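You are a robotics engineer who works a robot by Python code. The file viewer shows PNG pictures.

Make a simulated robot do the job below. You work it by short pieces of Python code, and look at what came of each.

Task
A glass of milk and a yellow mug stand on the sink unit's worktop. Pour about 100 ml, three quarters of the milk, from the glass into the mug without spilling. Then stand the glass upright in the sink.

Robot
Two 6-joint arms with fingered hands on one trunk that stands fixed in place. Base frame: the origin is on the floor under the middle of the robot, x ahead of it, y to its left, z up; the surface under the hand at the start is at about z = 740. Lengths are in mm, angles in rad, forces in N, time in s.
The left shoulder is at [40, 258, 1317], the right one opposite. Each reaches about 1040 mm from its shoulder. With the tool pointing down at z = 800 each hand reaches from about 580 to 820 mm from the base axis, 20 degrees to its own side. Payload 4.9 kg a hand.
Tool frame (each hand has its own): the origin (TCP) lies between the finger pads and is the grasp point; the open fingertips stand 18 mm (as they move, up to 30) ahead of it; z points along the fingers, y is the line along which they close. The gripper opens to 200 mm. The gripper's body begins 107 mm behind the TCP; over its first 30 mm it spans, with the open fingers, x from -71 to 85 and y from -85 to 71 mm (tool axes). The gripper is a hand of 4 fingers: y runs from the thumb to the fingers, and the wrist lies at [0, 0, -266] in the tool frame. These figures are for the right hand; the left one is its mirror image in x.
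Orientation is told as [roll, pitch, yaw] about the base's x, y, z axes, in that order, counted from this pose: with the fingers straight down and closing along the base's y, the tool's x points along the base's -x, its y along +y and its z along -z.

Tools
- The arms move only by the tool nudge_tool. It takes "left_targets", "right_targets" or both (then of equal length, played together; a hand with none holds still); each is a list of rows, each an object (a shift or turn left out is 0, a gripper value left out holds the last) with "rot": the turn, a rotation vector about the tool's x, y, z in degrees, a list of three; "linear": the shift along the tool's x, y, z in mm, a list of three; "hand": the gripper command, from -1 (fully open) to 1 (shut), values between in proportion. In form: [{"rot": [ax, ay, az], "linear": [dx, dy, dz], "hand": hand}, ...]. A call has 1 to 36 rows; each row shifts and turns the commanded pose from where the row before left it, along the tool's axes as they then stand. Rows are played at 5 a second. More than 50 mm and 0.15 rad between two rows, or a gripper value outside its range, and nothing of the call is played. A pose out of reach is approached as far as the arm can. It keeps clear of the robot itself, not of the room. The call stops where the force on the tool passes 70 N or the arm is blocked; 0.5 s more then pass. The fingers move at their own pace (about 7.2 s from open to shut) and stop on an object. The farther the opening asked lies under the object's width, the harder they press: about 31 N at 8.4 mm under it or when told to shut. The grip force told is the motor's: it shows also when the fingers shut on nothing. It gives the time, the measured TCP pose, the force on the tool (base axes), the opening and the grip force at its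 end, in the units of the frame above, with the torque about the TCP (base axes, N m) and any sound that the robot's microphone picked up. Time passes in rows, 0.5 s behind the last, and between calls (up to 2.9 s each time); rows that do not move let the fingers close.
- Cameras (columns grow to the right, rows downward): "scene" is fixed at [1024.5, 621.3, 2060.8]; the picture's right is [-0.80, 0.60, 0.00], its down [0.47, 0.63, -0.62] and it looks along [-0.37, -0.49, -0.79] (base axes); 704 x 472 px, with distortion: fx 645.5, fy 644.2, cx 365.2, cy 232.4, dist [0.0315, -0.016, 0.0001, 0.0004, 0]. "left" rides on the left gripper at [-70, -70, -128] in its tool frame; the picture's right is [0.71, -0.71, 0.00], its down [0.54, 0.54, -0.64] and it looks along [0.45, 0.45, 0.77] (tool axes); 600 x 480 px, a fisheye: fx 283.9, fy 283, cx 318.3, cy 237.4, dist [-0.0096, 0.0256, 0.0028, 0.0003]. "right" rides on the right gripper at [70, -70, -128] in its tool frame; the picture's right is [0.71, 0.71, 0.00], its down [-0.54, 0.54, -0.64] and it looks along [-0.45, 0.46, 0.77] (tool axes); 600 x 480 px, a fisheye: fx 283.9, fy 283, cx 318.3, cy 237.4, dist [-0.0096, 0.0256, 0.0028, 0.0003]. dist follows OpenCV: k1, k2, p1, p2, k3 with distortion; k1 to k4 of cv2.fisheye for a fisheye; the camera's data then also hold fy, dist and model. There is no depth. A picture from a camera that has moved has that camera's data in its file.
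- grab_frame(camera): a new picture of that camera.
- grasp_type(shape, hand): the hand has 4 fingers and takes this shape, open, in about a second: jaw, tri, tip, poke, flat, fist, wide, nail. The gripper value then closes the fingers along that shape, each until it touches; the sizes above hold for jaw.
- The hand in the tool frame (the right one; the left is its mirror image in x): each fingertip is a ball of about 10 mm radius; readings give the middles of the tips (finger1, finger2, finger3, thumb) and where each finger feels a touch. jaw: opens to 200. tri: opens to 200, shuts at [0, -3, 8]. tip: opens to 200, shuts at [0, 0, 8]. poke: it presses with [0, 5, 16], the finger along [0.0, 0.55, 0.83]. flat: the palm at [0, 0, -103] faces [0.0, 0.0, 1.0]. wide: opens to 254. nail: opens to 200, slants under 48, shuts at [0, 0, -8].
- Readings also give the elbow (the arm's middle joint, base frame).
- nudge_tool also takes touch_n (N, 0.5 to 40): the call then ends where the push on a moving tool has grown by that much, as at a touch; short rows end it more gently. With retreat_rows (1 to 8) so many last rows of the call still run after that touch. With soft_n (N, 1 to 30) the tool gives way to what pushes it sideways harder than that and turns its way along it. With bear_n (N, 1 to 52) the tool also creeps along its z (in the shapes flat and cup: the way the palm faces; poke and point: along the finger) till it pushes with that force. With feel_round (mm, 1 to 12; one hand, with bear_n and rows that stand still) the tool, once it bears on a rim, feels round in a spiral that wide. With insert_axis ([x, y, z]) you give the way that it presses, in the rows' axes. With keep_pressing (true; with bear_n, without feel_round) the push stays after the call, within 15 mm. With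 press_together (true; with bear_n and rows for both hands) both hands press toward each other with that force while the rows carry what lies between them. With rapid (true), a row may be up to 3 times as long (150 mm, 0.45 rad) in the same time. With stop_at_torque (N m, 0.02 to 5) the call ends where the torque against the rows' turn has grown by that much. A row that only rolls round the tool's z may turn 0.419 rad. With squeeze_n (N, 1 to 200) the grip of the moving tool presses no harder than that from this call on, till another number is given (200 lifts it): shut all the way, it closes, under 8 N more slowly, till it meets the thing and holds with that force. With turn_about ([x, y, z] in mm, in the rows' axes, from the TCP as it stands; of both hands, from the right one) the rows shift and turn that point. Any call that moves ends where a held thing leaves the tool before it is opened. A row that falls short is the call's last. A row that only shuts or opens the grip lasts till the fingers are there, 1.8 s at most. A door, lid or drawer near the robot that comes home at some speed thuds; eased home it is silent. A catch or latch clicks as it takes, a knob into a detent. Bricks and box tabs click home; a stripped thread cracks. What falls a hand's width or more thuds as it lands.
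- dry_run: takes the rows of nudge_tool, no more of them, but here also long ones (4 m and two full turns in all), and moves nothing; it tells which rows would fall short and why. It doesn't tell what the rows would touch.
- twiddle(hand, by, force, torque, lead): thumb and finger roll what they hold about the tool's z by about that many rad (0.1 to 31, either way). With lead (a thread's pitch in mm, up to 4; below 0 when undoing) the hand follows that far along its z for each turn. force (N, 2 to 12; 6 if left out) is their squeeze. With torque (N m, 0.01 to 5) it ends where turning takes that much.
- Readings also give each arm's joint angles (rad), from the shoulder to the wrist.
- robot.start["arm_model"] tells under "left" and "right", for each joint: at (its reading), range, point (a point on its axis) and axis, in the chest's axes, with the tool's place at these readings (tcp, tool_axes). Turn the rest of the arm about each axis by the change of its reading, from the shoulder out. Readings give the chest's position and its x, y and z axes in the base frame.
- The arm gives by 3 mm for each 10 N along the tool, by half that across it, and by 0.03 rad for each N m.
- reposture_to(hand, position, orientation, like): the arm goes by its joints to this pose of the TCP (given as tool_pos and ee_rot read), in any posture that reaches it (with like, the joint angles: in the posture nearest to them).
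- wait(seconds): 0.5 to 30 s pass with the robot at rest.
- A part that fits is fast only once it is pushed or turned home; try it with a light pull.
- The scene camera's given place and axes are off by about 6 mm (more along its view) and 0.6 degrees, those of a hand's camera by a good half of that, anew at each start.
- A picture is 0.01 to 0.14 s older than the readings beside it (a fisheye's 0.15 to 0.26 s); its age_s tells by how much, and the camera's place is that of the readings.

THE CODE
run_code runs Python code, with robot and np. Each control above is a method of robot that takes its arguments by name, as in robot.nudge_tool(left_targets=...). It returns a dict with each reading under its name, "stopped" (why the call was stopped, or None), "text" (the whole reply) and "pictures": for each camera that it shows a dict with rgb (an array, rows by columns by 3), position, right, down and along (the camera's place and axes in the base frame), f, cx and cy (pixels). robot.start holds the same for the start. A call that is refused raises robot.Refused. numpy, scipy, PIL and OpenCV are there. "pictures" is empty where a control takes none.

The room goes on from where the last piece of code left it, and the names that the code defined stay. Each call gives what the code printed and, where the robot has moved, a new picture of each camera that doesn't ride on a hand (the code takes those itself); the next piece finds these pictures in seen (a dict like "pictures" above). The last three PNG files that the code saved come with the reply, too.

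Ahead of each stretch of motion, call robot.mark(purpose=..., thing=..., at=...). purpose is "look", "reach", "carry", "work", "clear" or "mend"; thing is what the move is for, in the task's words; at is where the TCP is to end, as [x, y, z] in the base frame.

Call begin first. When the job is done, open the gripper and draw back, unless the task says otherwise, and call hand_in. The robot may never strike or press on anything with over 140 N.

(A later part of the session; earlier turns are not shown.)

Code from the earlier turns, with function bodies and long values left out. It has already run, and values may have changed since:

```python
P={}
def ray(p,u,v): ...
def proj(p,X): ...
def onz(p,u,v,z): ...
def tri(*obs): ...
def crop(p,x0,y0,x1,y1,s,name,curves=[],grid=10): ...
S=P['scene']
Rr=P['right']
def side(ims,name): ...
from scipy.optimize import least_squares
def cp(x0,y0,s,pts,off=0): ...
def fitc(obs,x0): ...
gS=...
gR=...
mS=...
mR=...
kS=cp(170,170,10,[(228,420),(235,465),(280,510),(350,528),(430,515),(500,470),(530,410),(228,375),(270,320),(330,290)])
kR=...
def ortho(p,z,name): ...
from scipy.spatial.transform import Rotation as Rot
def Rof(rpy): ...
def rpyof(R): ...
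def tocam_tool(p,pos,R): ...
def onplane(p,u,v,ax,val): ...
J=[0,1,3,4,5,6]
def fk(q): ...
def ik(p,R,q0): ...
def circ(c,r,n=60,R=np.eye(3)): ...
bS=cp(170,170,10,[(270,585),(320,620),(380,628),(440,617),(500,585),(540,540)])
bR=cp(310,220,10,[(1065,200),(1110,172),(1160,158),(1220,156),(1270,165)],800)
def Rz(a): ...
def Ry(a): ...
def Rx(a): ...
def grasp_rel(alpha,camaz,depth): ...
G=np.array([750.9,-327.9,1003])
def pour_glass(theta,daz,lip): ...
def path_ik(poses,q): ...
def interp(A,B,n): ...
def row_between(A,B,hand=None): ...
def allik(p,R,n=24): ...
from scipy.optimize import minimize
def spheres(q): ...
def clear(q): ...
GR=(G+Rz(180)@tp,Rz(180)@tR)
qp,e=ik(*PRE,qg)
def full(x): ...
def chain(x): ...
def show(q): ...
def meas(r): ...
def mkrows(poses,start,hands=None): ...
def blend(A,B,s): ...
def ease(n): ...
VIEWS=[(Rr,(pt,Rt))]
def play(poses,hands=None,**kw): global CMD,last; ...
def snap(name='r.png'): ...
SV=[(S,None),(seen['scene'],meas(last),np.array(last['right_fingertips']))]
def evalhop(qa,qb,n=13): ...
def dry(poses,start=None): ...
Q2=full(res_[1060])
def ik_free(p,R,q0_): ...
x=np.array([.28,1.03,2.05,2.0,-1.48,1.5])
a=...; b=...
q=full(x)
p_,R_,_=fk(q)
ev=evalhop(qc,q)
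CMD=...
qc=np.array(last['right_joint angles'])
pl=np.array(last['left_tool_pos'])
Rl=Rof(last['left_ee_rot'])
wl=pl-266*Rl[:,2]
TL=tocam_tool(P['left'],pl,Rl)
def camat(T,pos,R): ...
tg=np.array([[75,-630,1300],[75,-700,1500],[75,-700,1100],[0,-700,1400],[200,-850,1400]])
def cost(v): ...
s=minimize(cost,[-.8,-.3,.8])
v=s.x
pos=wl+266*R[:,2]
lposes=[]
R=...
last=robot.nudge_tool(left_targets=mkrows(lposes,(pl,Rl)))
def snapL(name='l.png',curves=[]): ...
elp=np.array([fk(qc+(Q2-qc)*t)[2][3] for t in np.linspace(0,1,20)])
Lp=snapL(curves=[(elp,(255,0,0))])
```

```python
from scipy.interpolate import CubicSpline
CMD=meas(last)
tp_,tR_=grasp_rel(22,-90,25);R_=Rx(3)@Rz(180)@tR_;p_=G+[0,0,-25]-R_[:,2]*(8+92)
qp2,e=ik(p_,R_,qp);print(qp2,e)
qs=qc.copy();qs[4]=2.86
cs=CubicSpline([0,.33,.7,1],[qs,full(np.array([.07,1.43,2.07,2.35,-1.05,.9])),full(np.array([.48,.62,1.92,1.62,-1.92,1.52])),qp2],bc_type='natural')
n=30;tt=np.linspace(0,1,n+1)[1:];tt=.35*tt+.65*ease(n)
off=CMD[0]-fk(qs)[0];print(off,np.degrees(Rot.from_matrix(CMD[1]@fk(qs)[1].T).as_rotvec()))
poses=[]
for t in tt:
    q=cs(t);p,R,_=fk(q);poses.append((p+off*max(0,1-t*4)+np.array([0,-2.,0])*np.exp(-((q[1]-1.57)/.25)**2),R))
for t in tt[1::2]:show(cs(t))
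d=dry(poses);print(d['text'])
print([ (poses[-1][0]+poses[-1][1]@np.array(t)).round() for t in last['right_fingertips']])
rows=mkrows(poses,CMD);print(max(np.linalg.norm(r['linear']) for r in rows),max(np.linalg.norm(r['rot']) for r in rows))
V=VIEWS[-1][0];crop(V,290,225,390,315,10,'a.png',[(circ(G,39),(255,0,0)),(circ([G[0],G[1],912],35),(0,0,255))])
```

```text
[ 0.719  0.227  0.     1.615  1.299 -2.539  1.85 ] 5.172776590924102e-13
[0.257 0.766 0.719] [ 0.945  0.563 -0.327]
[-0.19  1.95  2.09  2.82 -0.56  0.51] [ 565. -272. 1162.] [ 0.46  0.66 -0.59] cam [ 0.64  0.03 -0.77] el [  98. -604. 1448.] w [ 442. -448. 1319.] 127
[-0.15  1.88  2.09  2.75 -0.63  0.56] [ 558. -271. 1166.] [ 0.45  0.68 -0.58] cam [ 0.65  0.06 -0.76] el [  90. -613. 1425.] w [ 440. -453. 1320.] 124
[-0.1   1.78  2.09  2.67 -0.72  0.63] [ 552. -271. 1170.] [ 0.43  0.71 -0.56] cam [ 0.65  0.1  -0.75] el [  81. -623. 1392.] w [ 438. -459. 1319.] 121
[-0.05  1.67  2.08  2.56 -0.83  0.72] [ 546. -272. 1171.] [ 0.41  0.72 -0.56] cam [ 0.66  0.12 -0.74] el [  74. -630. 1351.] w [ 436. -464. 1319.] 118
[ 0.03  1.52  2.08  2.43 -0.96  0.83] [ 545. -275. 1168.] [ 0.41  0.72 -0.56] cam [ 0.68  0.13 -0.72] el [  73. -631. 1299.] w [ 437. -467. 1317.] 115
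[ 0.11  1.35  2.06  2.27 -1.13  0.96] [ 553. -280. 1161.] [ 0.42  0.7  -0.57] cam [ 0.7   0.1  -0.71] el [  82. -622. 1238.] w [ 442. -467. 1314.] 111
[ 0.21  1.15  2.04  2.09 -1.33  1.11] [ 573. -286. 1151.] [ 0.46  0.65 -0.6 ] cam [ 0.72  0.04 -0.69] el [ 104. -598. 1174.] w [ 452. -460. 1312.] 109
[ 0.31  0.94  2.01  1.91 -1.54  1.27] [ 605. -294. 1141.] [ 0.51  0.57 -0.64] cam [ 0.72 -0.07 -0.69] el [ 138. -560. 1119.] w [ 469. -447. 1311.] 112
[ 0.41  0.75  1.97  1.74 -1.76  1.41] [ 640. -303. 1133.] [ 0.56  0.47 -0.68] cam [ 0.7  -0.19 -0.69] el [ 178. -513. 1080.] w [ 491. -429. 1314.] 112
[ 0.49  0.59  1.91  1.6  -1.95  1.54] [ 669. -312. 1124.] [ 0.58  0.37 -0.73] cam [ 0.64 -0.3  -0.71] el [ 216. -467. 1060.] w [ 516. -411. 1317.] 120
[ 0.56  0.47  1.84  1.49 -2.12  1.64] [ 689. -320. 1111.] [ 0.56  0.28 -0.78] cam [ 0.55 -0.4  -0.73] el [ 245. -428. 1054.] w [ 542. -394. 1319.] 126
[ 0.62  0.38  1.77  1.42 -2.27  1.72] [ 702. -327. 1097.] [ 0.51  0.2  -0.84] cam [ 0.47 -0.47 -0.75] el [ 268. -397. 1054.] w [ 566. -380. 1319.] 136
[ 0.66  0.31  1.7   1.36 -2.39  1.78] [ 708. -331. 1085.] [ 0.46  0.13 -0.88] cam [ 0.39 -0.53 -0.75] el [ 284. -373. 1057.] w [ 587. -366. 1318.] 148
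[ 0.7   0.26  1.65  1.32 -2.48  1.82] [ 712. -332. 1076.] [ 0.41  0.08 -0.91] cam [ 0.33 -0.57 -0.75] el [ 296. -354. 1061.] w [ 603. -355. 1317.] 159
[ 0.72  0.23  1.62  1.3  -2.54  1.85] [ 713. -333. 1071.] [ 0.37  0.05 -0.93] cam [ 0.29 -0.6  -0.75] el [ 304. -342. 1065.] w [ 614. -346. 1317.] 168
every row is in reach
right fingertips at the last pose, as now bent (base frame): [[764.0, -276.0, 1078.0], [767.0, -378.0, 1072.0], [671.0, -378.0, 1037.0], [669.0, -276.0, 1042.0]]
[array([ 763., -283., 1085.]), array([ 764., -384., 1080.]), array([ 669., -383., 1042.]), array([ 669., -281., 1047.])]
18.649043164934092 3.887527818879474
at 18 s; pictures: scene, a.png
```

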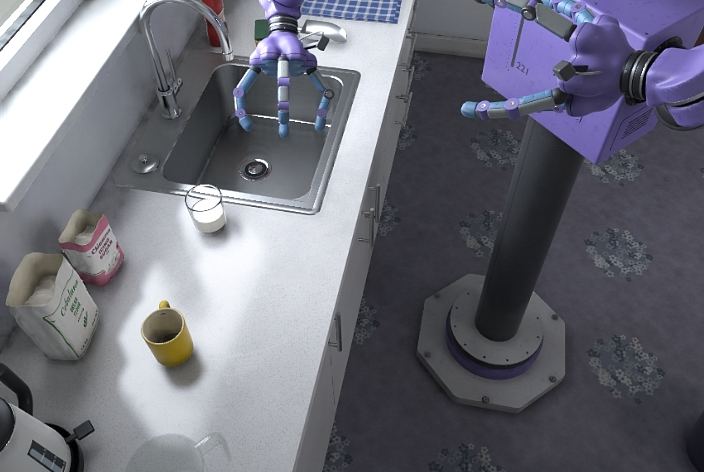

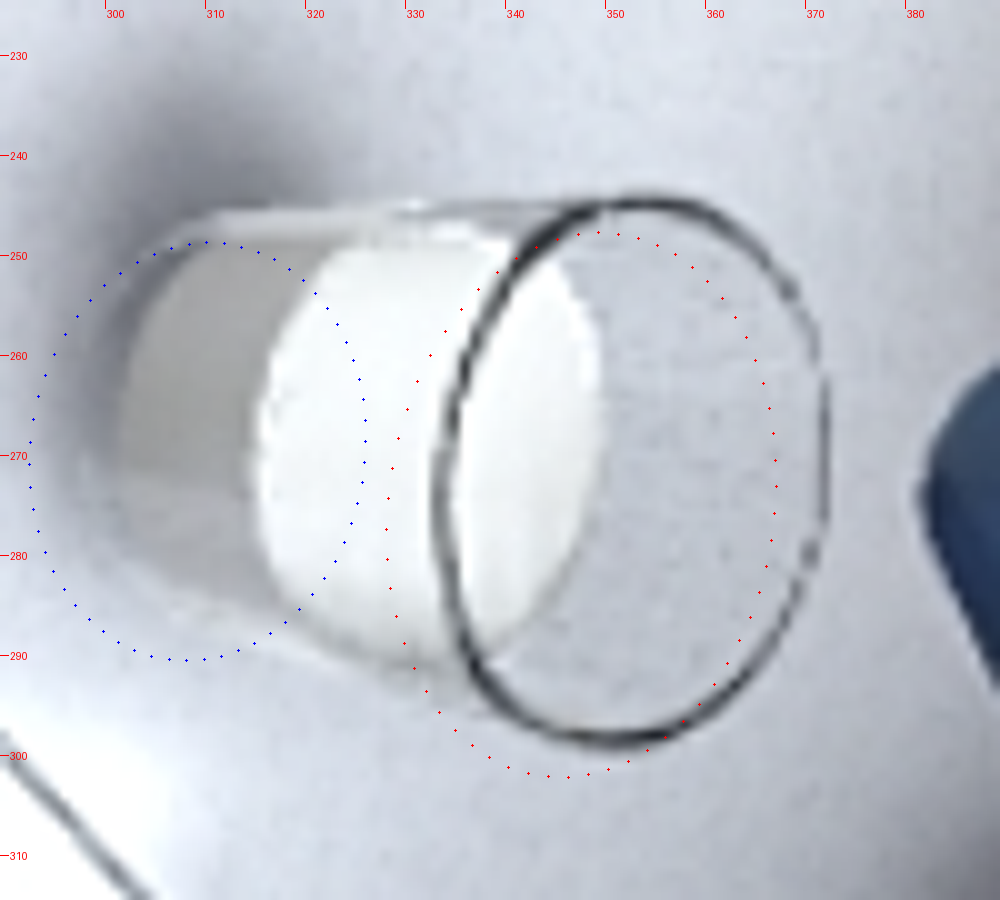

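```python
CMD=fk(full(x))[:2]
n=21;tt=np.linspace(0,1,n+1)[1:];tt=(.4*tt+.6*ease(n))*.79
poses=[]
for t in tt:
    q=cs(t);p,R,_=fk(q);poses.append((p+np.array([0,-2.,0])*np.exp(-((q[1]-1.57)/.25)**2),R))
show(q)
d=dry(poses);print(d['text'])
mine=np.array([poses[-1][0]+poses[-1][1]@np.array(t) for t in last['right_fingertips']]);print(mine.round())
if 'fall short' not in d['text'] and np.abs(mine-np.array(d['right fingertips at the last pose, as now bent (base frame)'])).max()<2.5:
    robot.mark(purpose='reach',thing='glass of milk',at=GR[0].tolist())
    play(poses);snap();snapL()
```

```text
[ 0.56  0.48  1.84  1.5  -2.12  1.64] [ 689. -320. 1111.] [ 0.56  0.28 -0.78] cam [ 0.56 -0.39 -0.73] el [ 244. -429. 1054.] w [ 541. -395. 1319.] 126
every row is in reach
right fingertips at the last pose, as now bent (base frame): [[724.0, -267.0, 1145.0], [745.0, -364.0, 1125.0], [663.0, -369.0, 1065.0], [642.0, -271.0, 1085.0]]
[[ 723. -267. 1145.]
 [ 745. -364. 1125.]
 [ 663. -369. 1065.]
 [ 642. -272. 1085.]]
time: 23.1
right_tool_pos: [660.5, -328.5, 1121.6]
right_ee_rot: [0.455, 0.614, -2.051]
right_wrist_force: [0.0, 0.2, -0.4]
right_ft_torque: [-0.03, 0.02, -0.03]
right_gripper_width: 124.5
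right_finger_force: 0.0
right_shape: jaw
right_fingertips: [[71.4, -0.5, 7.8], [0.4, 72.2, 7.9], [-72.0, 0.5, 7.7], [0.1, -71.8, 7.9]]
right_joint angles: [-0.447, 2.527, 0.0, 1.997, 2.88, -0.07, 0.466]
right_elbow: [202.5, -473.8, 1575.8]
right joints allow a turn about the tool's z of: [2.443, -3.491]
stops so far: 1
stopped in row 21 (right hand): the arm was blocked; the commanded pose is now the measured one
stopped stopped in row 21 (right hand): the arm was blocked; the commanded pose is now the measured one err [-28.227  -8.337  10.303] [-1.663 -5.322 -0.294]
at 23 s; pictures: scene, r.png, l.png
```

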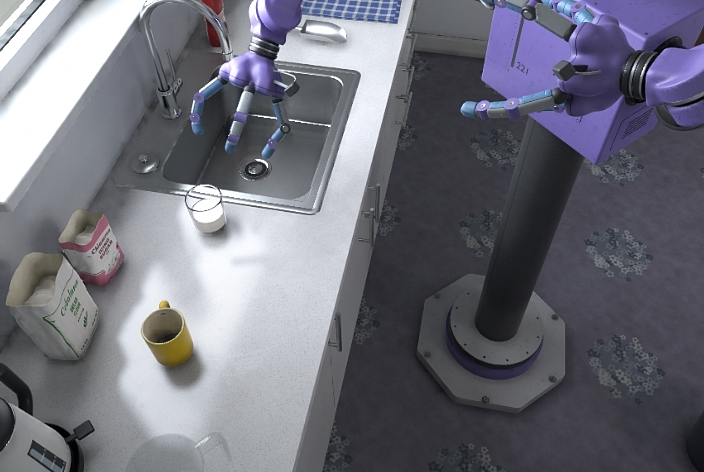

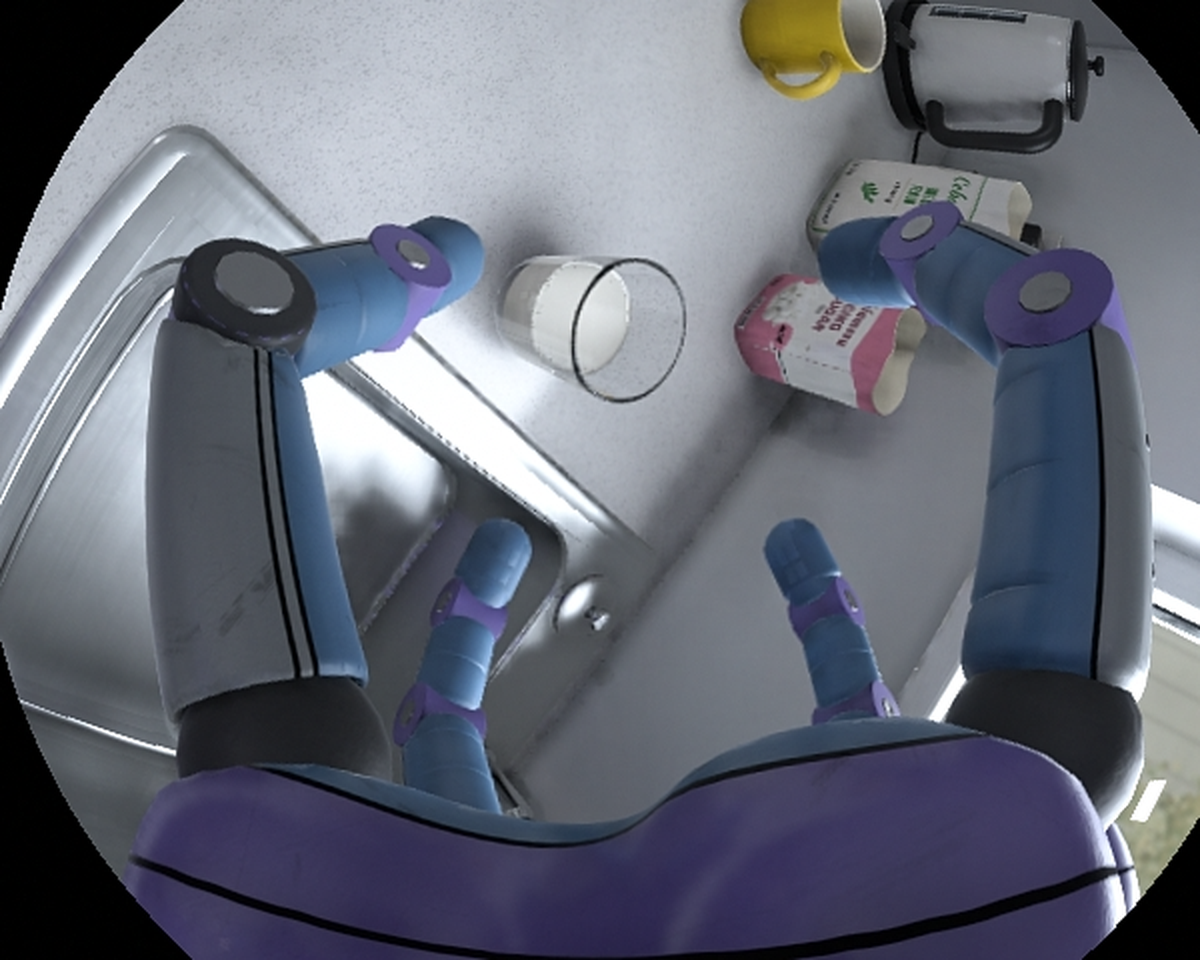

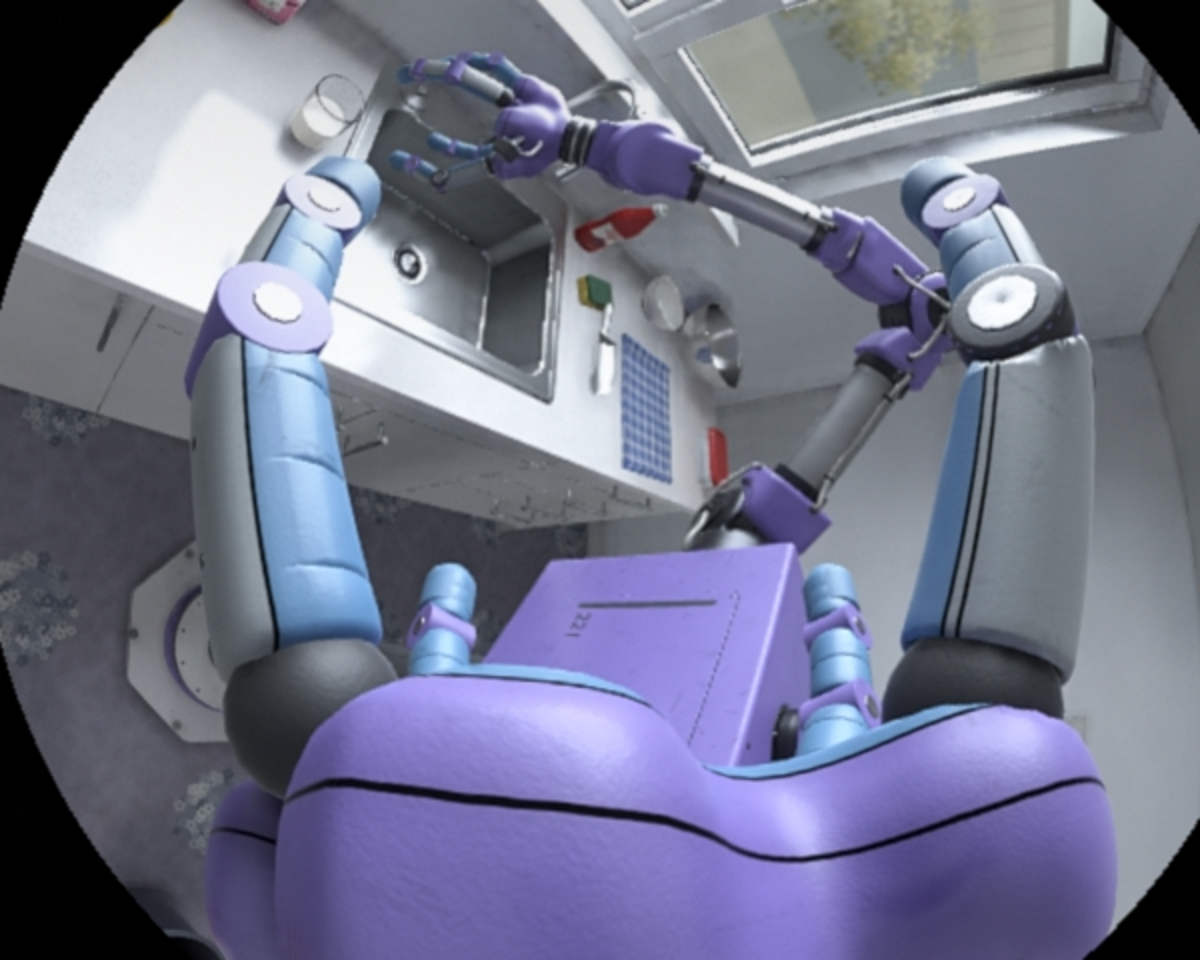

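```python
SV.append((seen['scene'],meas(last),np.array(last['right_fingertips'])))
CMD=meas(last);qc=np.array(last['right_joint angles'])
print('self-collision test:',robot.dry_run(right_targets=[row_between(CMD,(np.array([100,-100,1250.]),Rx(60)@CMD[1]))])['text'].split('\n')[0])
def mkpath(keys,ts,n,dy=0,end=1):
    from scipy.interpolate import PchipInterpolator
    c=PchipInterpolator(ts,np.array([qc]+[full(np.array(k)) for k in keys]))
    tt=np.linspace(0,1,n+1)[1:];tt=(.5*tt+.5*ease(n))*end;out=[]
    for t in tt:
        q=c(t);p,R,_=fk(q);out.append((p+np.array([0,dy,0])*np.exp(-((q[1]-1.57)/.4)**2),R))
    return out,[c(t) for t in tt]
END=[.56,.48,1.84,1.5,-2.12,1.64]
plain=([[-.05,1.6,2.07,2.45,-.9,.8],[.21,1.15,2.04,2.09,-1.33,1.11],END],[0,.42,.65,1])
forced=([[-.12,1.6,2.1,2.92,-.8,.45],[.08,1.2,2.08,2.88,-1.1,.5],END],[0,.4,.58,1])
for nm,K in [('plain',plain),('forced',forced)]:
    for dy in [-6,-2,0,3,7]:
        print(nm,dy,dry(mkpath(*K,36,dy)[0])['text'].split('\n')[0][:170])
for q in mkpath(*forced,18)[1]:show(q)
```

```text
self-collision test: right hand would fall short: row 1 (row 1: the arm can't take that pose from this posture; short by 505.0 mm and 0.855 rad; no clear posture reaches the last pose from here)
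plain -6 right hand would fall short: row 15 (row 15: the arm can't take that pose from this posture; short by 5.0 mm and 0.017 rad; another posture of the arm reaches the last po
plain -2 every row is in reach
plain 0 every row is in reach
plain 3 right hand would fall short: row 23, 25, 26, 27, 28, 29, 30, 31, 32, 33, 34, 36 (row 23: joint 4 at its end (1 is at the shoulder); short by 7.0 mm and 0.017 rad; another
plain 7 right hand would fall short: row 23, 25, 26, 27, 28, 29, 30, 31, 32, 33, 34, 36 (row 23: joint 4 at its end (1 is at the shoulder); short by 8.0 mm and 0.017 rad; another
forced -6 right hand would fall short: row 14 (row 14: the arm can't take that pose from this posture; short by 8.0 mm and 0.035 rad; another posture of the arm reaches the last po
forced -2 every row is in reach
forced 0 every row is in reach
forced 3 every row is in reach
forced 7 every row is in reach
[-0.43  2.45  2.01  2.89 -0.13  0.46] [ 644. -324. 1116.] [ 0.6   0.31 -0.74] cam [ 0.6  -0.37 -0.71] el [ 189. -496. 1565.] w [ 484. -406. 1312.] 118
[-0.4   2.35  2.03  2.9  -0.21  0.46] [ 624. -317. 1113.] [ 0.57  0.38 -0.73] cam [ 0.59 -0.29 -0.75] el [ 173. -522. 1547.] w [ 474. -418. 1307.] 114
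[-0.36  2.24  2.05  2.91 -0.3   0.46] [ 604. -305. 1114.] [ 0.53  0.47 -0.71] cam [ 0.58 -0.2  -0.79] el [ 153. -550. 1522.] w [ 463. -430. 1302.] 113
[-0.32  2.12  2.07  2.91 -0.4   0.45] [ 584. -289. 1120.] [ 0.49  0.57 -0.66] cam [ 0.57 -0.09 -0.81] el [ 132. -577. 1491.] w [ 453. -440. 1296.] 116
[-0.27  1.98  2.08  2.92 -0.51  0.45] [ 564. -271. 1132.] [ 0.45  0.67 -0.59] cam [ 0.58  0.04 -0.81] el [ 112. -600. 1451.] w [ 443. -448. 1290.] 112
[-0.22  1.84  2.09  2.92 -0.62  0.45] [ 546. -252. 1151.] [ 0.41  0.76 -0.5 ] cam [ 0.6   0.17 -0.78] el [  93. -618. 1405.] w [ 436. -454. 1284.] 109
[-0.16  1.69  2.1   2.92 -0.73  0.45] [ 529. -234. 1173.] [ 0.37  0.84 -0.4 ] cam [ 0.61  0.31 -0.73] el [  79. -629. 1354.] w [ 432. -458. 1279.] 106
[-0.09  1.53  2.1   2.92 -0.85  0.45] [ 514. -218. 1199.] [ 0.32  0.91 -0.28] cam [ 0.63  0.43 -0.64] el [  71. -631. 1299.] w [ 431. -459. 1274.] 104
[-0.01  1.37  2.09  2.91 -0.96  0.47] [ 504. -205. 1228.] [ 0.26  0.95 -0.16] cam [ 0.65  0.54 -0.54] el [  72. -624. 1242.] w [ 434. -457. 1272.] 103
[ 0.07  1.22  2.08  2.88 -1.08  0.5 ] [ 493. -193. 1254.] [ 0.2   0.98 -0.07] cam [ 0.65  0.62 -0.44] el [  81. -609. 1192.] w [ 440. -453. 1273.] 104
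[ 0.14  1.09  2.07  2.83 -1.21  0.55] [ 483. -183. 1264.] [ 0.13  0.99 -0.05] cam [ 0.64  0.68 -0.37] el [  97. -589. 1150.] w [ 448. -447. 1277.] 106
[ 0.22  0.96  2.04  2.71 -1.36  0.65] [ 488. -177. 1254.] [ 0.11  0.99 -0.1 ] cam [ 0.64  0.67 -0.37] el [ 118. -564. 1116.] w [ 460. -440. 1281.] 107
[ 0.29  0.85  2.01  2.53 -1.5   0.8 ] [ 511. -176. 1229.] [ 0.14  0.97 -0.22] cam [ 0.66  0.6  -0.44] el [ 142. -538. 1090.] w [ 474. -433. 1286.] 109
[ 0.36  0.75  1.98  2.32 -1.64  0.97] [ 548. -185. 1196.] [ 0.22  0.9  -0.36] cam [ 0.7   0.46 -0.54] el [ 167. -512. 1072.] w [ 489. -426. 1292.] 108
[ 0.42  0.66  1.94  2.1  -1.78  1.15] [ 592. -207. 1163.] [ 0.33  0.79 -0.51] cam [ 0.73  0.26 -0.63] el [ 190. -486. 1061.] w [ 504. -418. 1298.] 111
[ 0.48  0.58  1.9   1.88 -1.91  1.33] [ 635. -241. 1136.] [ 0.44  0.63 -0.64] cam [ 0.71  0.02 -0.7 ] el [ 212. -464. 1055.] w [ 518. -410. 1305.] 116
[ 0.52  0.52  1.87  1.67 -2.03  1.5 ] [ 668. -282. 1119.] [ 0.51  0.45 -0.73] cam [ 0.65 -0.21 -0.73] el [ 230. -445. 1053.] w [ 531. -402. 1312.] 121
[ 0.56  0.48  1.84  1.5  -2.12  1.64] [ 688. -322. 1110.] [ 0.55  0.28 -0.78] cam [ 0.55 -0.4  -0.73] el [ 244. -430. 1054.] w [ 541. -396. 1318.] 125
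at 23 s; pictures: scene
```

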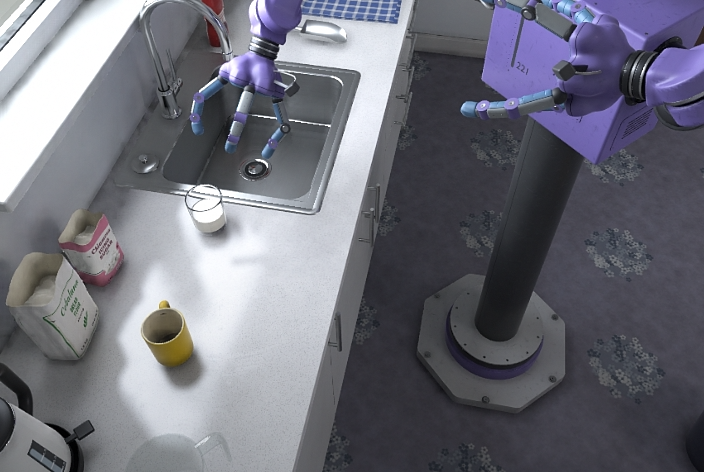

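```python
forced=([[-.14,1.6,2.09,2.93,-.72,.45],[.05,1.2,2.07,2.88,-.98,.5],END],[0,.4,.58,1])
okk=True
for dy in [-2,0,4,8]:
    t=dry(mkpath(*forced,36,dy)[0])['text'].split('\n')[0][:170];print(dy,t);okk&='fall short' not in t
poses,Qs=mkpath(*forced,18,0,.62);show(Qs[-1])
if okk:
    robot.mark(purpose='mend',thing='arm posture, to reach the glass of milk',at=poses[-1][0].tolist())
    play(poses);snap();snapL()
```

```text
-2 every row is in reach
0 every row is in reach
4 every row is in reach
8 every row is in reach
[ 0.1   1.12  2.06  2.85 -1.06  0.53] [ 509. -193. 1266.] [0.24 0.97 0.02] cam [ 0.67  0.64 -0.38] el [  88. -594. 1159.] w [ 446. -451. 1262.] 97
time: 27.0
right_tool_pos: [508.1, -192.9, 1265.6]
right_ee_rot: [1.703, 1.449, -0.11]
right_wrist_force: [0.4, -0.2, 0.3]
right_ft_torque: [0.0, 0.03, -0.02]
right_gripper_width: 124.5
right_finger_force: 0.1
right_shape: jaw
right_fingertips: [[71.4, -0.5, 7.8], [0.4, 72.2, 7.9], [-72.0, 0.5, 7.7], [0.1, -71.8, 7.9]]
right_joint angles: [0.084, 1.136, 0.0, 2.065, 2.862, -1.044, 0.504]
right_elbow: [88.0, -597.6, 1164.8]
right joints allow a turn about the tool's z of: [2.443, -3.491]
stops so far: 1
stopped None err [-0.821  0.384 -0.61 ] [-0.006 -0.216 -0.176]
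at 27 s; pictures: scene, r.png, l.png
```

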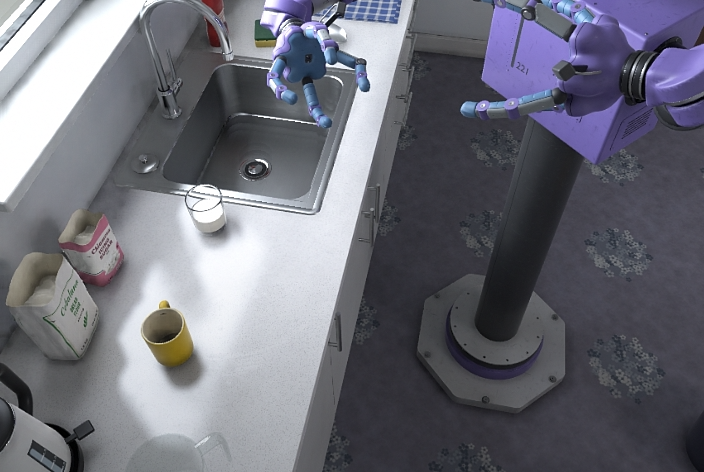

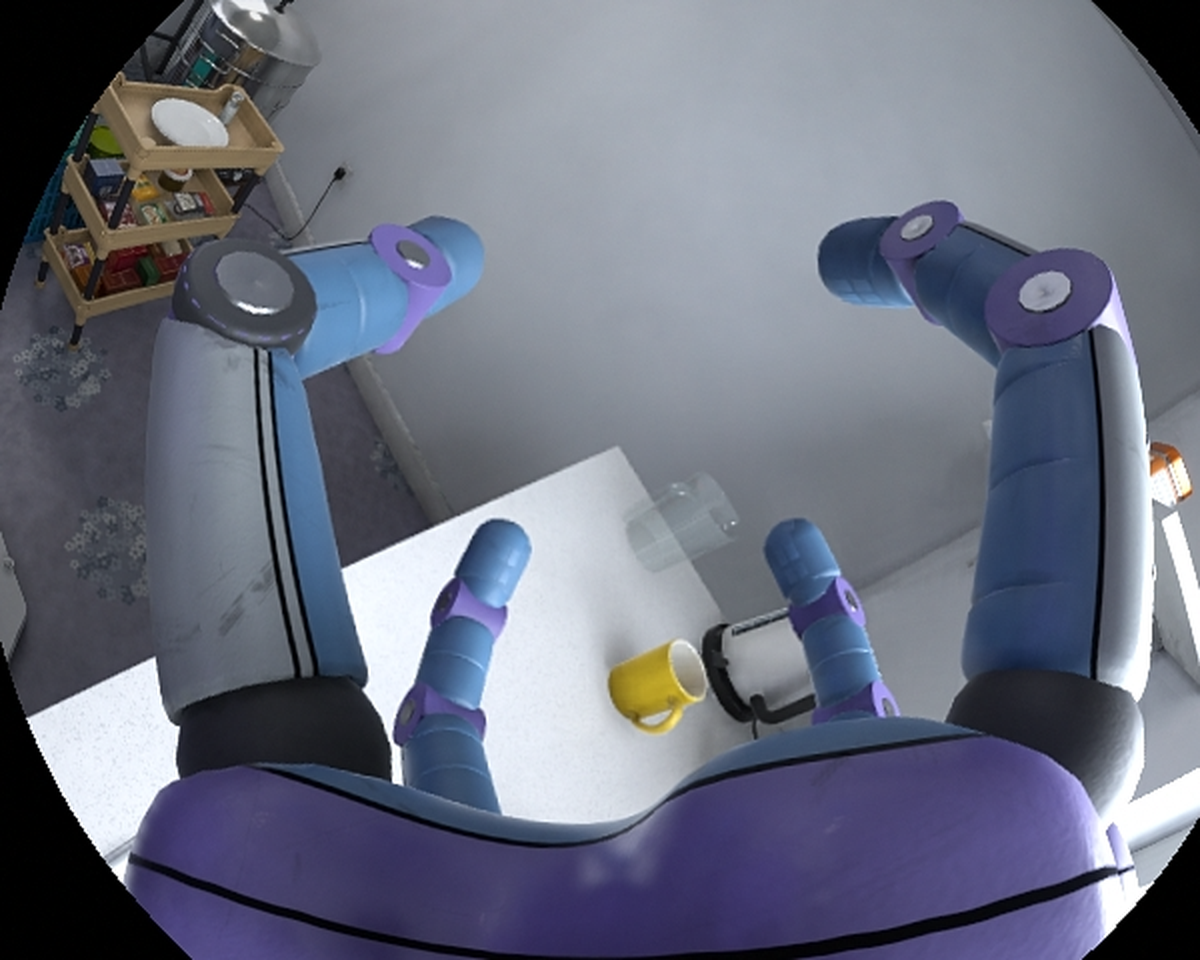

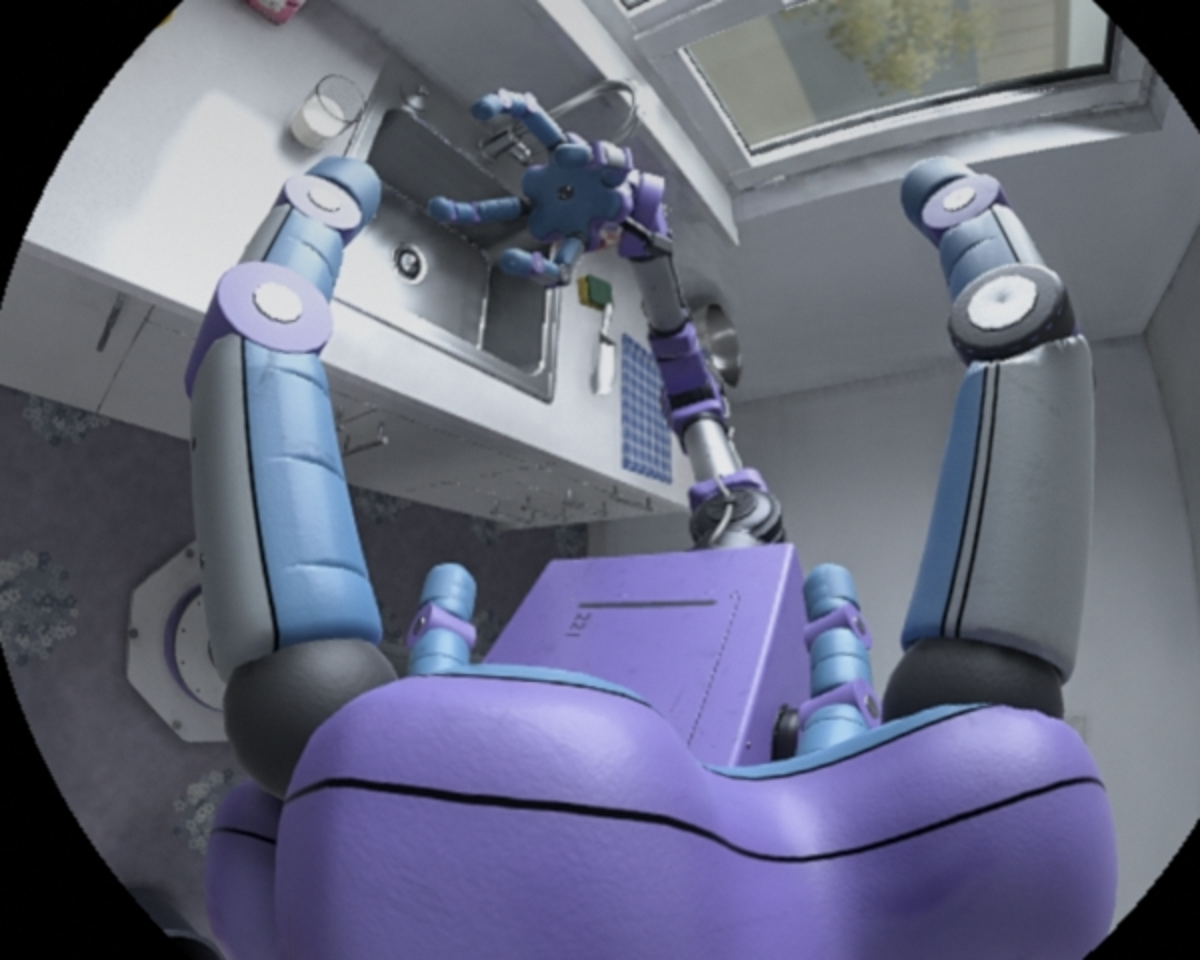

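```python
SV.append((seen['scene'],meas(last),np.array(last['right_fingertips'])))
qc=np.array(last['right_joint angles']);print(len(VIEWS))
side([crop(VIEWS[4][0],240,115,350,210,10,'a.png')],'a.png')
side([crop(VIEWS[1][0],255,130,320,195,10,'b.png'),crop(VIEWS[5][0],297,310,362,375,10,'b.png')],'b.png')
side([crop(VIEWS[4][0],365,0,450,60,10,'c.png'),crop(VIEWS[2][0],60,0,195,85,6,'c.png')],'c.png')
for p,m in VIEWS:
    t=tocam_tool(p,*m);print(t['position'],t['along'])
```

```text
6
[  70.819  -70.485 -127.529] [-0.455  0.456  0.765]
[  70.762  -69.394 -127.919] [-0.454  0.455  0.766]
[  70.625  -70.839 -129.227] [-0.454  0.455  0.766]
[  70.934  -71.934 -127.993] [-0.455  0.454  0.766]
[  69.009  -71.238 -128.071] [-0.456  0.455  0.765]
[  69.674  -70.463 -129.334] [-0.456  0.453  0.766]
at 27 s; pictures: a.png, b.png, c.png
```

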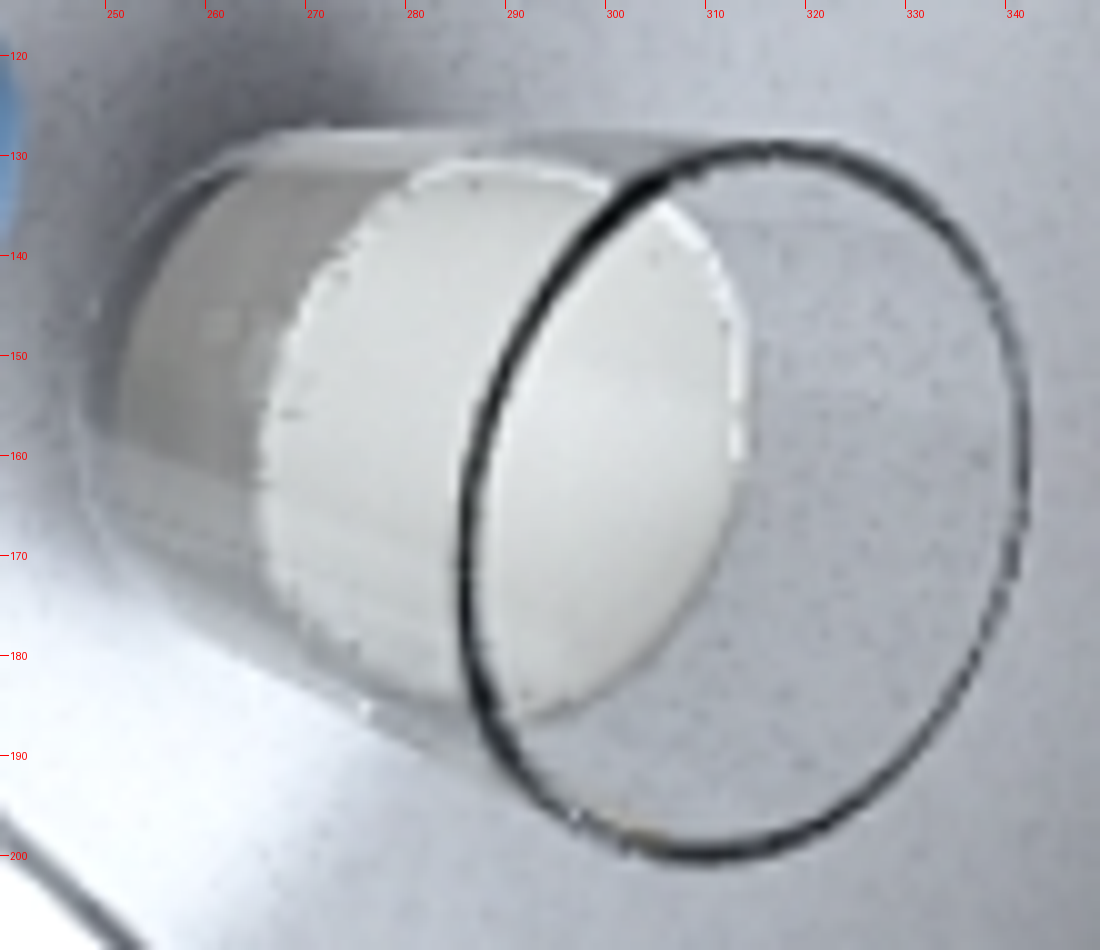

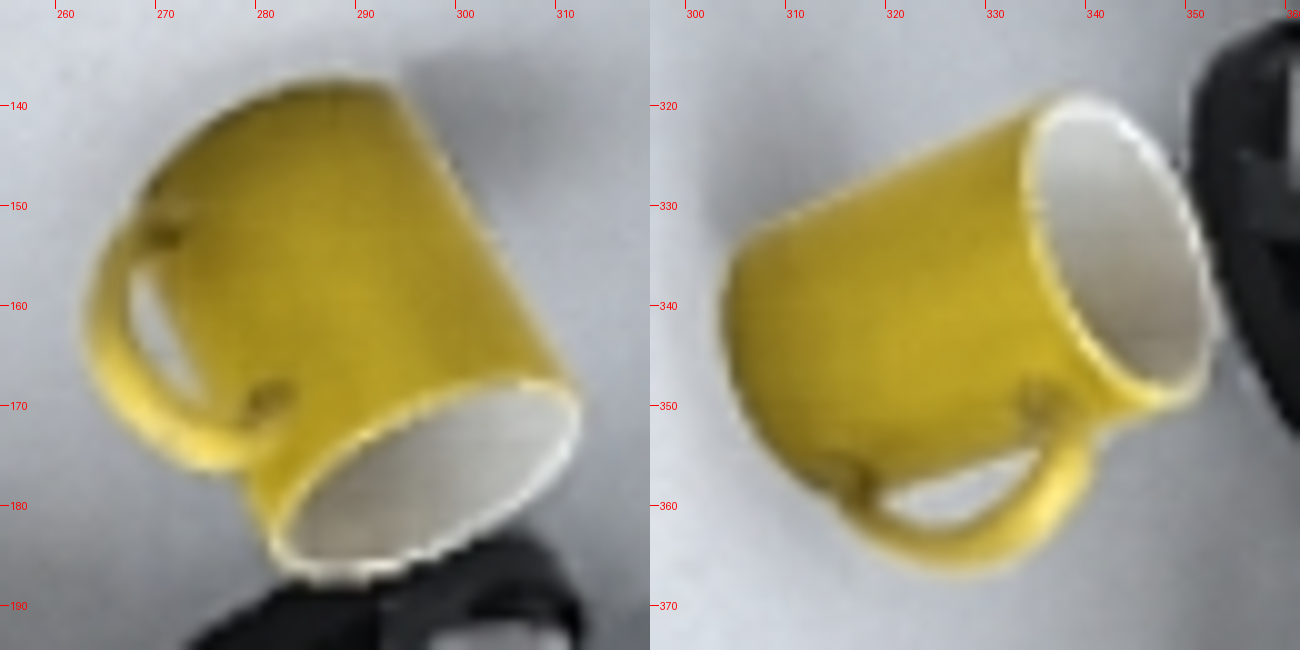

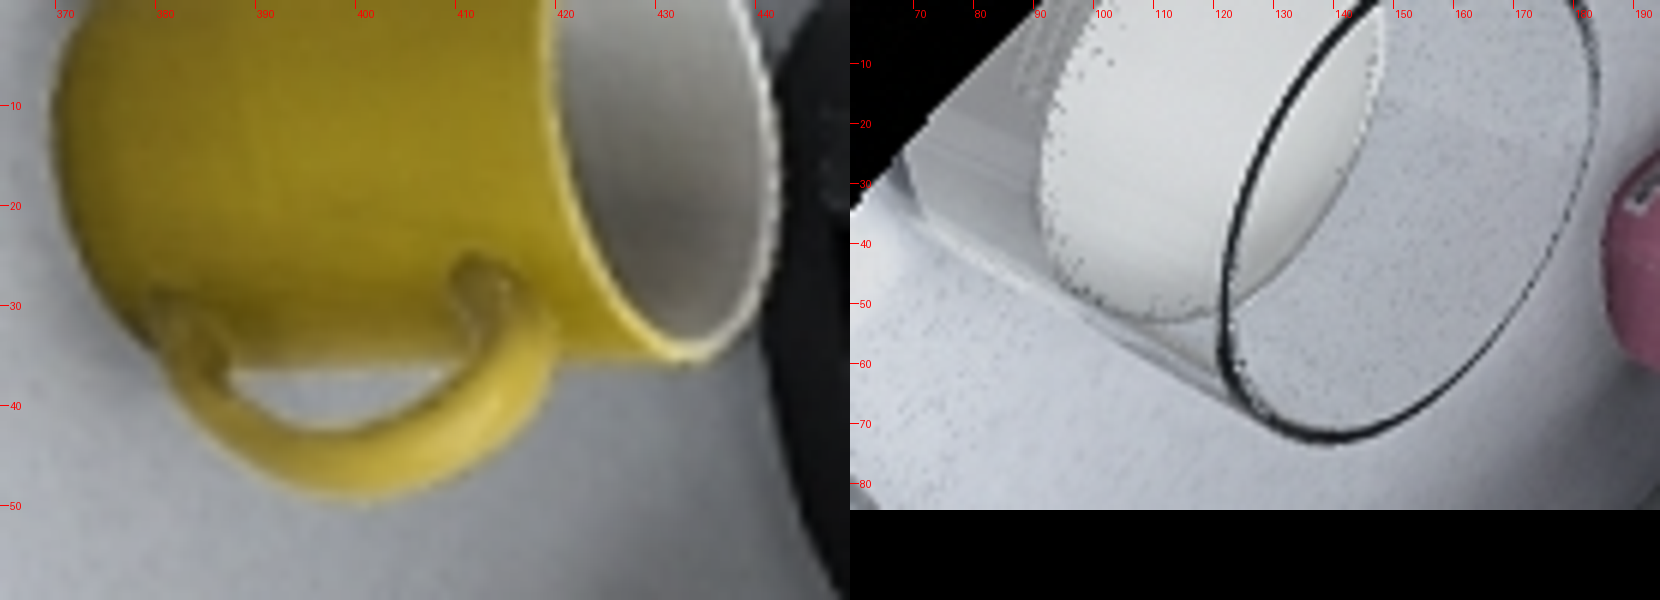

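```python
OBS=[('S','rim',gS),(0,'rim',gR),('S','mug',mS),(0,'mug',mR),('S','milk',kS),(0,'milk',kR),('S','mb',bS),(0,'mb',bR),
(3,'rim',cp(290,225,10,[(443,500),(455,400),(488,315),(545,242),(640,203),(720,220),(790,290),(825,420),(810,550),(770,640),(700,715),(615,740),(530,722),(475,665),(450,590)])),
(3,'milk',cp(290,225,10,[(254,450),(265,370),(295,300),(345,245),(575,300),(602,400),(585,510),(540,600),(490,652),(400,662),(310,620),(265,540)])),
(3,'mb',cp(290,225,10,[(122,430),(130,360),(155,300),(200,252)])),
(4,'rim',cp(240,115,10,[(466,570),(476,460),(510,360),(570,265),(650,188),(770,150),(870,172),(950,230),(1002,325),(1023,450),(1008,580),(965,690),(890,785),(810,835),(710,855),(610,835),(530,785),(482,690)])),
(4,'milk',cp(240,115,10,[(259,480),(270,380),(305,295),(365,215),(440,163),(510,155),(590,175),(700,230),(742,310),(750,400),(738,500),(690,610),(630,678),(550,716),(400,700),(320,655),(272,575)])),
(4,'mb',cp(240,115,10,[(116,420),(125,350),(150,280),(195,215),(245,175)])),
(4,'base',cp(240,115,10,[(80,400),(92,310),(125,245),(180,182),(85,480),(105,550)])),
(2,'rim',cp(60,0,6,[(1368,5),(1300,80),(1252,175),(1228,270),(1226,360),(1265,415),(1335,438),(1420,410),(1500,330),(1565,215),(1595,100),(1580,10)],850)),
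(2,'milk',cp(60,0,6,[(1090,5),(1055,80),(1038,180),(1055,265),(1100,305),(1160,322),(1260,290),(1335,210),(1375,110),(1384,40)],850)),
(1,'mug',cp(255,130,10,[(278,545),(310,480),(370,430),(440,397),(520,385),(575,410),(550,470),(480,525),(400,565),(330,575)])),
(5,'mug',cp(297,310,10,[(1028,190),(1042,125),(1085,103),(1150,140),(1195,225),(1212,320),(1195,385),(1160,398),(1110,365),(1055,290)],650)),
(4,'mug',cp(365,0,10,[(550,20),(556,130),(585,245),(640,330),(690,353),(745,310),(772,200),(765,90),(738,10)])),
(4,'mugb',cp(365,0,10,[(85,5),(58,60),(52,140),(68,230),(110,305)])),
(1,'mugb',cp(255,130,10,[(150,185),(200,130),(260,95),(330,78),(380,82)])),
(5,'mugb',cp(297,310,10,[(728,265),(720,320),(735,390),(770,450),(820,492)],650)),
('S','mugb',cp(125,290,10,[(340,725),(400,762),(470,770),(550,745),(620,695),(670,630)]))]
def adj(p,d):
    q=dict(p);A=np.stack([p['right'],p['down'],p['along']],1)
    q['position']=p['position']+A@d[:3];B=A@Rot.from_rotvec(np.radians(d[3:6])).as_matrix()
    q['right'],q['down'],q['along']=B.T;return q
def camdirs(p,pts):
    A=np.stack([p['right'],p['down'],p['along']],1);return np.array([A.T@ray(p,u,v)[1] for u,v in pts])
def circres(p,D,c,r,nrm=np.array([0,0,1.])):
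    # angular distance (px) between observed rays and the circle
    A=np.stack([p['right'],p['down'],p['along']],1);W=D@A.T;o=p['position']
    s=((c-o)@nrm)/(W@nrm);X=o+W*s[:,None];v=X-c;dist=np.linalg.norm(v,axis=1);v/=dist[:,None]
    tg=np.cross(nrm,v);m=np.cross(tg,W);m/=np.linalg.norm(m,axis=1)[:,None]
    return (dist-r)*np.abs((m*v).sum(1))/s*p['f']
TN=dict(Rr);TN['position']=np.array([70.2,-70.5,-128.2]);Tm=[tocam_tool(p,*m) for p,m in VIEWS]
for k in ['right','down','along']:TN[k]=np.mean([t[k] for t in Tm],0)
tipuv=np.array([(857,264),(790,545),(505,545),(443,257)])/2-.25
def unpack(x):
    g=x[12:14];m=x[14:16]
    return dict(rim=(np.r_[g,x[16]],x[17]),milk=(np.r_[g,x[18]],x[19]),mb=(np.r_[g,x[20]],x[21]),base=(np.r_[g,x[22]],x[23]),mug=(np.r_[m,x[24]],x[25]),mugb=(np.r_[m,x[22]+1],x[26]))
def BA():
    DS=[camdirs(S if v=='S' else VIEWS[v][0],pts) for v,n,pts in OBS];nv=len(VIEWS)
    def res(x):
        C=unpack(x);r=[]
        for (v,n,pts),D in zip(OBS,DS):
            p=adj(S,x[6:12]) if v=='S' else adj(VIEWS[v][0],x[:6]+np.r_[x[29+3*v:32+3*v],0,0,0])
            r.append(circres(p,D,*C[n])/.5)
        r.append(x[:6]/[3,3,3,.35,.35,.35]);r.append(x[6:12]/[6,6,10,.6,.6,.6]);r.append(x[29:]/.8)
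        a,z=x[27:29];r.append((proj(adj(TN,x[:6]),np.array([[a,0,z],[0,a,z],[-a,0,z],[0,-a,z]]))-tipuv).ravel()/1.5)
        r.append([(a-72)/4,(z-8)/3,(x[26]-x[25]-1)/2,(x[23]-x[21]-2.5)/1.5])
        return np.concatenate(r)
    x0=np.r_[np.zeros(12),751,-328,961,-86,1003,39,960,35,922,33,912,35,1007,38,39,72,8,np.zeros(3*nv)]
    s=least_squares(res,x0);sd=np.sqrt(np.diag(np.linalg.inv(s.jac.T@s.jac)))
    print('hand',s.x[:6],'scene',s.x[6:12],'tips',s.x[27:29],'rms',np.std(s.fun));print(unpack(s.x));print(sd[:29]);return s.x
XB=BA()
```

```text
hand [-2.801  0.932  3.901 -0.288 -0.15   0.112] scene [  2.988  -0.879 -13.335  -0.214  -0.057  -0.288] tips [74.711 10.529] rms 0.8700857654131654
{'rim': (array([ 757.008, -326.112, 1001.243]), np.float64(39.27256472039232)), 'milk': (array([ 757.008, -326.112,  956.666]), np.float64(35.57025196507682)), 'mb': (array([ 757.008, -326.112,  921.323]), np.float64(35.089752452067565)), 'base': (array([ 757.008, -326.112,  913.335]), np.float64(36.389216049782284)), 'mug': (array([ 969.476,  -82.474, 1005.974]), np.float64(38.162958499159316)), 'mugb': (array([969.476, -82.474, 914.335]), np.float64(38.663089508681))}
[0.628 1.028 0.729 0.082 0.096 0.08  4.731 4.917 7.287 0.186 0.196 0.2
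 1.311 0.594 2.2   1.251 1.497 0.221 1.731 0.213 2.252 0.905 2.051 0.702
 1.49  0.279 0.818 0.821 1.584]
at 27 s; pictures: none, as the robot has not moved
```

```python
C=unpack(XB);G=C['rim'][0];M=C['mug'][0];TC=adj(TN,XB[:6]);SC=adj(S,XB[6:12]);RG=39.3
for n,uv,y in [('pip200',(1064,289),-14),('dip200',(995,180),-12),('pip124',(1045,290),-14),('dip124',(917,227),-12),('base',(1045,750),0)]:
    print(n,onplane(TC,uv[0]/2-.25,uv[1]/2-.25,1,y))
V4=adj(VIEWS[4][0],XB[:6]);V1=adj(VIEWS[1][0],XB[:6]);V5=adj(VIEWS[5][0],XB[:6])
hx,e=tri((SC,162.5,313.3),(V4,413.5,29.5),(V1,280.5,170.5),(V5,336.5,351));print('handle root',hx-M,e,np.degrees(np.arctan2(*(hx-M)[[1,0]])))
HD=(hx-M)*[1,1,0];HD/=np.linalg.norm(HD);hn=np.cross(HD,[0,0,1])
HANDLE=[]
for u,v in cp(365,0,10,[(505,320),(510,370),(470,425),(400,460),(330,465),(250,435)]):
    o,d=ray(V4,u,v);X=o+d*((M-o)@hn)/(d@hn);HANDLE.append(X);print(round((X-M)@HD),round(X[2]-M[2]))
HANDLE=np.array(HANDLE)
HI=80.;RB=33.7;RT=38.2
def vol(theta,head=0,HI=HI,RB=RB,RT=RT):
    z=(np.arange(400)+.5)/400*HI;r=RT+(RB-RT)*z/HI;t=np.radians(theta)
    x0=RT-(z*np.cos(t)+head)/np.sin(t);u=np.clip(x0/r,-1,1)
    return (r*r*(np.arccos(u)-u*np.sqrt(1-u*u))).sum()*HI/400/1000
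for th in [46,48,50,52,56,60,64,68,70,71,72,73,74,75,76]:print(th,round(vol(th),1),round(vol(th,1),1),round(vol(th,2),1))
```

```text
pip200 [ 93.955 -14.    -62.152]
dip200 [107.528 -12.    -21.786]
pip124 [ 91.96 -14.   -59.82]
dip124 [ 88.36  -12.    -17.546]
base [  59.671    0.    -109.656]
handle root [-13.86  -36.586 -20.985] [1.2, 1.8, 0.7, 1.4] -110.74826384331551
42 -19
52 -15
63 -20
70 -30
70 -43
63 -61
46 158.7 164.6 170.4
48 147.7 153.7 159.8
50 136.2 142.3 148.5
52 124.7 130.8 136.9
56 102.7 108.5 114.4
60 82.4 87.8 93.4
64 64.0 69.0 74.2
68 47.6 52.2 56.9
70 40.1 44.4 48.9
71 36.5 40.7 45.1
72 33.1 37.2 41.4
73 29.8 33.7 37.9
74 26.6 30.4 34.4
75 23.5 27.2 31.1
76 20.6 24.1 27.9
at 27 s; pictures: none, as the robot has not moved
```

```python
FP=np.array([(60,-110,15),(87,-57,16),(71,-15,13),(51,9,11)],float)
def handpts(FP=FP):
    out=[]
    for a in range(4):
        e=np.array([np.cos(a*np.pi/2),np.sin(a*np.pi/2),0])
        for i in range(3):
            for s in np.linspace(0,1,7):
                r,z,w=FP[i]+(FP[i+1]-FP[i])*s;out.append(np.r_[e*r+[0,0,z],w])
    return np.array(out)
HP=handpts()
GP=np.concatenate([circ([0,0,-z],40.4-z*4/88,48) for z in np.linspace(0,88,30)])
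def mugdist(X,w=0):
    v=X-M;r=np.hypot(v[:,0],v[:,1]);d=np.where(v[:,2]>0,np.hypot(r-38.2,v[:,2]),np.abs(r-38.2))-1.7-w
    dh=np.linalg.norm(X[:,None]-HANDLE[None],axis=2).min(1)-8-w
    return min(d.min(),dh.min())
def pourpose(th,daz,beyond,h,rel):
    d=Rz(daz)[:,0];c,R=pour_glass(th,daz,M-d*beyond+[0,0,h]);return (c+R@rel[0],R@rel[1]),(c,R)
for al,dep in [(14,24),(18,24),(22,26)]:
  rel=grasp_rel(al,-90,dep)
  for daz in [200]:
    q=np.array([1.1,-.2,0,.5,0,-.7,1.1])
    for th,be,h in [(45,6,42),(50,8,36),(55,8,32),(62,8,29),(68,8,27),(74,8,26)]:
        (p,R),(c,Rg)=pourpose(th,daz,be,h,rel);q,e=ik(p,R,q)
        print(al,daz,th,'fing',round(mugdist(p+HP[:,:3]@R.T,HP[:,3]),1),'glass',round(mugdist(c+GP@Rg.T),1),'reach',round(np.linalg.norm(p-266*R[:,2]-[40,-258,1317])),q[J].round(2),round(e,1))
```

```text
14 200 45 fing 9.5 glass 6.5 reach 774 [ 1.33 -0.15  0.17  0.48 -0.59  0.51] 0.2
14 200 50 fing 5.4 glass 7.5 reach 767 [ 1.17 -0.15  0.42  0.5  -0.6   0.49] 0.0
14 200 55 fing 3.0 glass 8.0 reach 761 [ 1.08 -0.14  0.53  0.55 -0.53  0.4 ] 0.0
14 200 62 fing 1.7 glass 10.4 reach 756 [ 1.   -0.14  0.59  0.72 -0.41  0.17] 0.0
14 200 68 fing 0.9 glass 12.7 reach 756 [ 0.96 -0.14  0.6   1.04 -0.31 -0.19] 0.0
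14 200 74 fing 0.7 glass 15.5 reach 758 [ 0.95 -0.13  0.57  1.64 -0.27 -0.81] 0.0
18 200 45 fing 7.5 glass 6.5 reach 767 [ 1.17 -0.15  0.42  0.48 -0.63  0.52] 0.0
18 200 50 fing 3.7 glass 7.5 reach 763 [ 1.1  -0.14  0.49  0.54 -0.54  0.41] 0.0
18 200 55 fing 1.8 glass 8.0 reach 759 [ 1.04 -0.14  0.55  0.64 -0.46  0.27] 0.0
18 200 62 fing 0.8 glass 10.4 reach 758 [ 0.99 -0.14  0.58  0.94 -0.33 -0.08] 0.0
18 200 68 fing 0.6 glass 12.7 reach 760 [ 0.96 -0.13  0.55  1.48 -0.27 -0.65] 0.0
18 200 74 fing -3.5 glass 15.5 reach 765 [ 0.97 -0.13  0.47  2.17 -0.33 -1.31] 0.0
22 200 45 fing 4.7 glass 6.5 reach 765 [ 1.12 -0.15  0.47  0.53 -0.56  0.44] 0.0
22 200 50 fing 2.0 glass 7.5 reach 763 [ 1.07 -0.14  0.5   0.63 -0.45  0.28] 0.0
22 200 55 fing 0.7 glass 8.0 reach 761 [ 1.03 -0.14  0.53  0.82 -0.36  0.05] 0.0
22 200 62 fing 0.6 glass 10.4 reach 762 [ 1.   -0.14  0.51  1.37 -0.27 -0.54] 0.0
22 200 68 fing -3.4 glass 12.7 reach 767 [ 1.   -0.13  0.43  2.1  -0.31 -1.25] 0.0
22 200 74 fing -8.0 glass 15.5 reach 775 [ 1.11 -0.13  0.17  2.7  -0.52 -1.73] 1.1
at 27 s; pictures: none, as the robot has not moved
```

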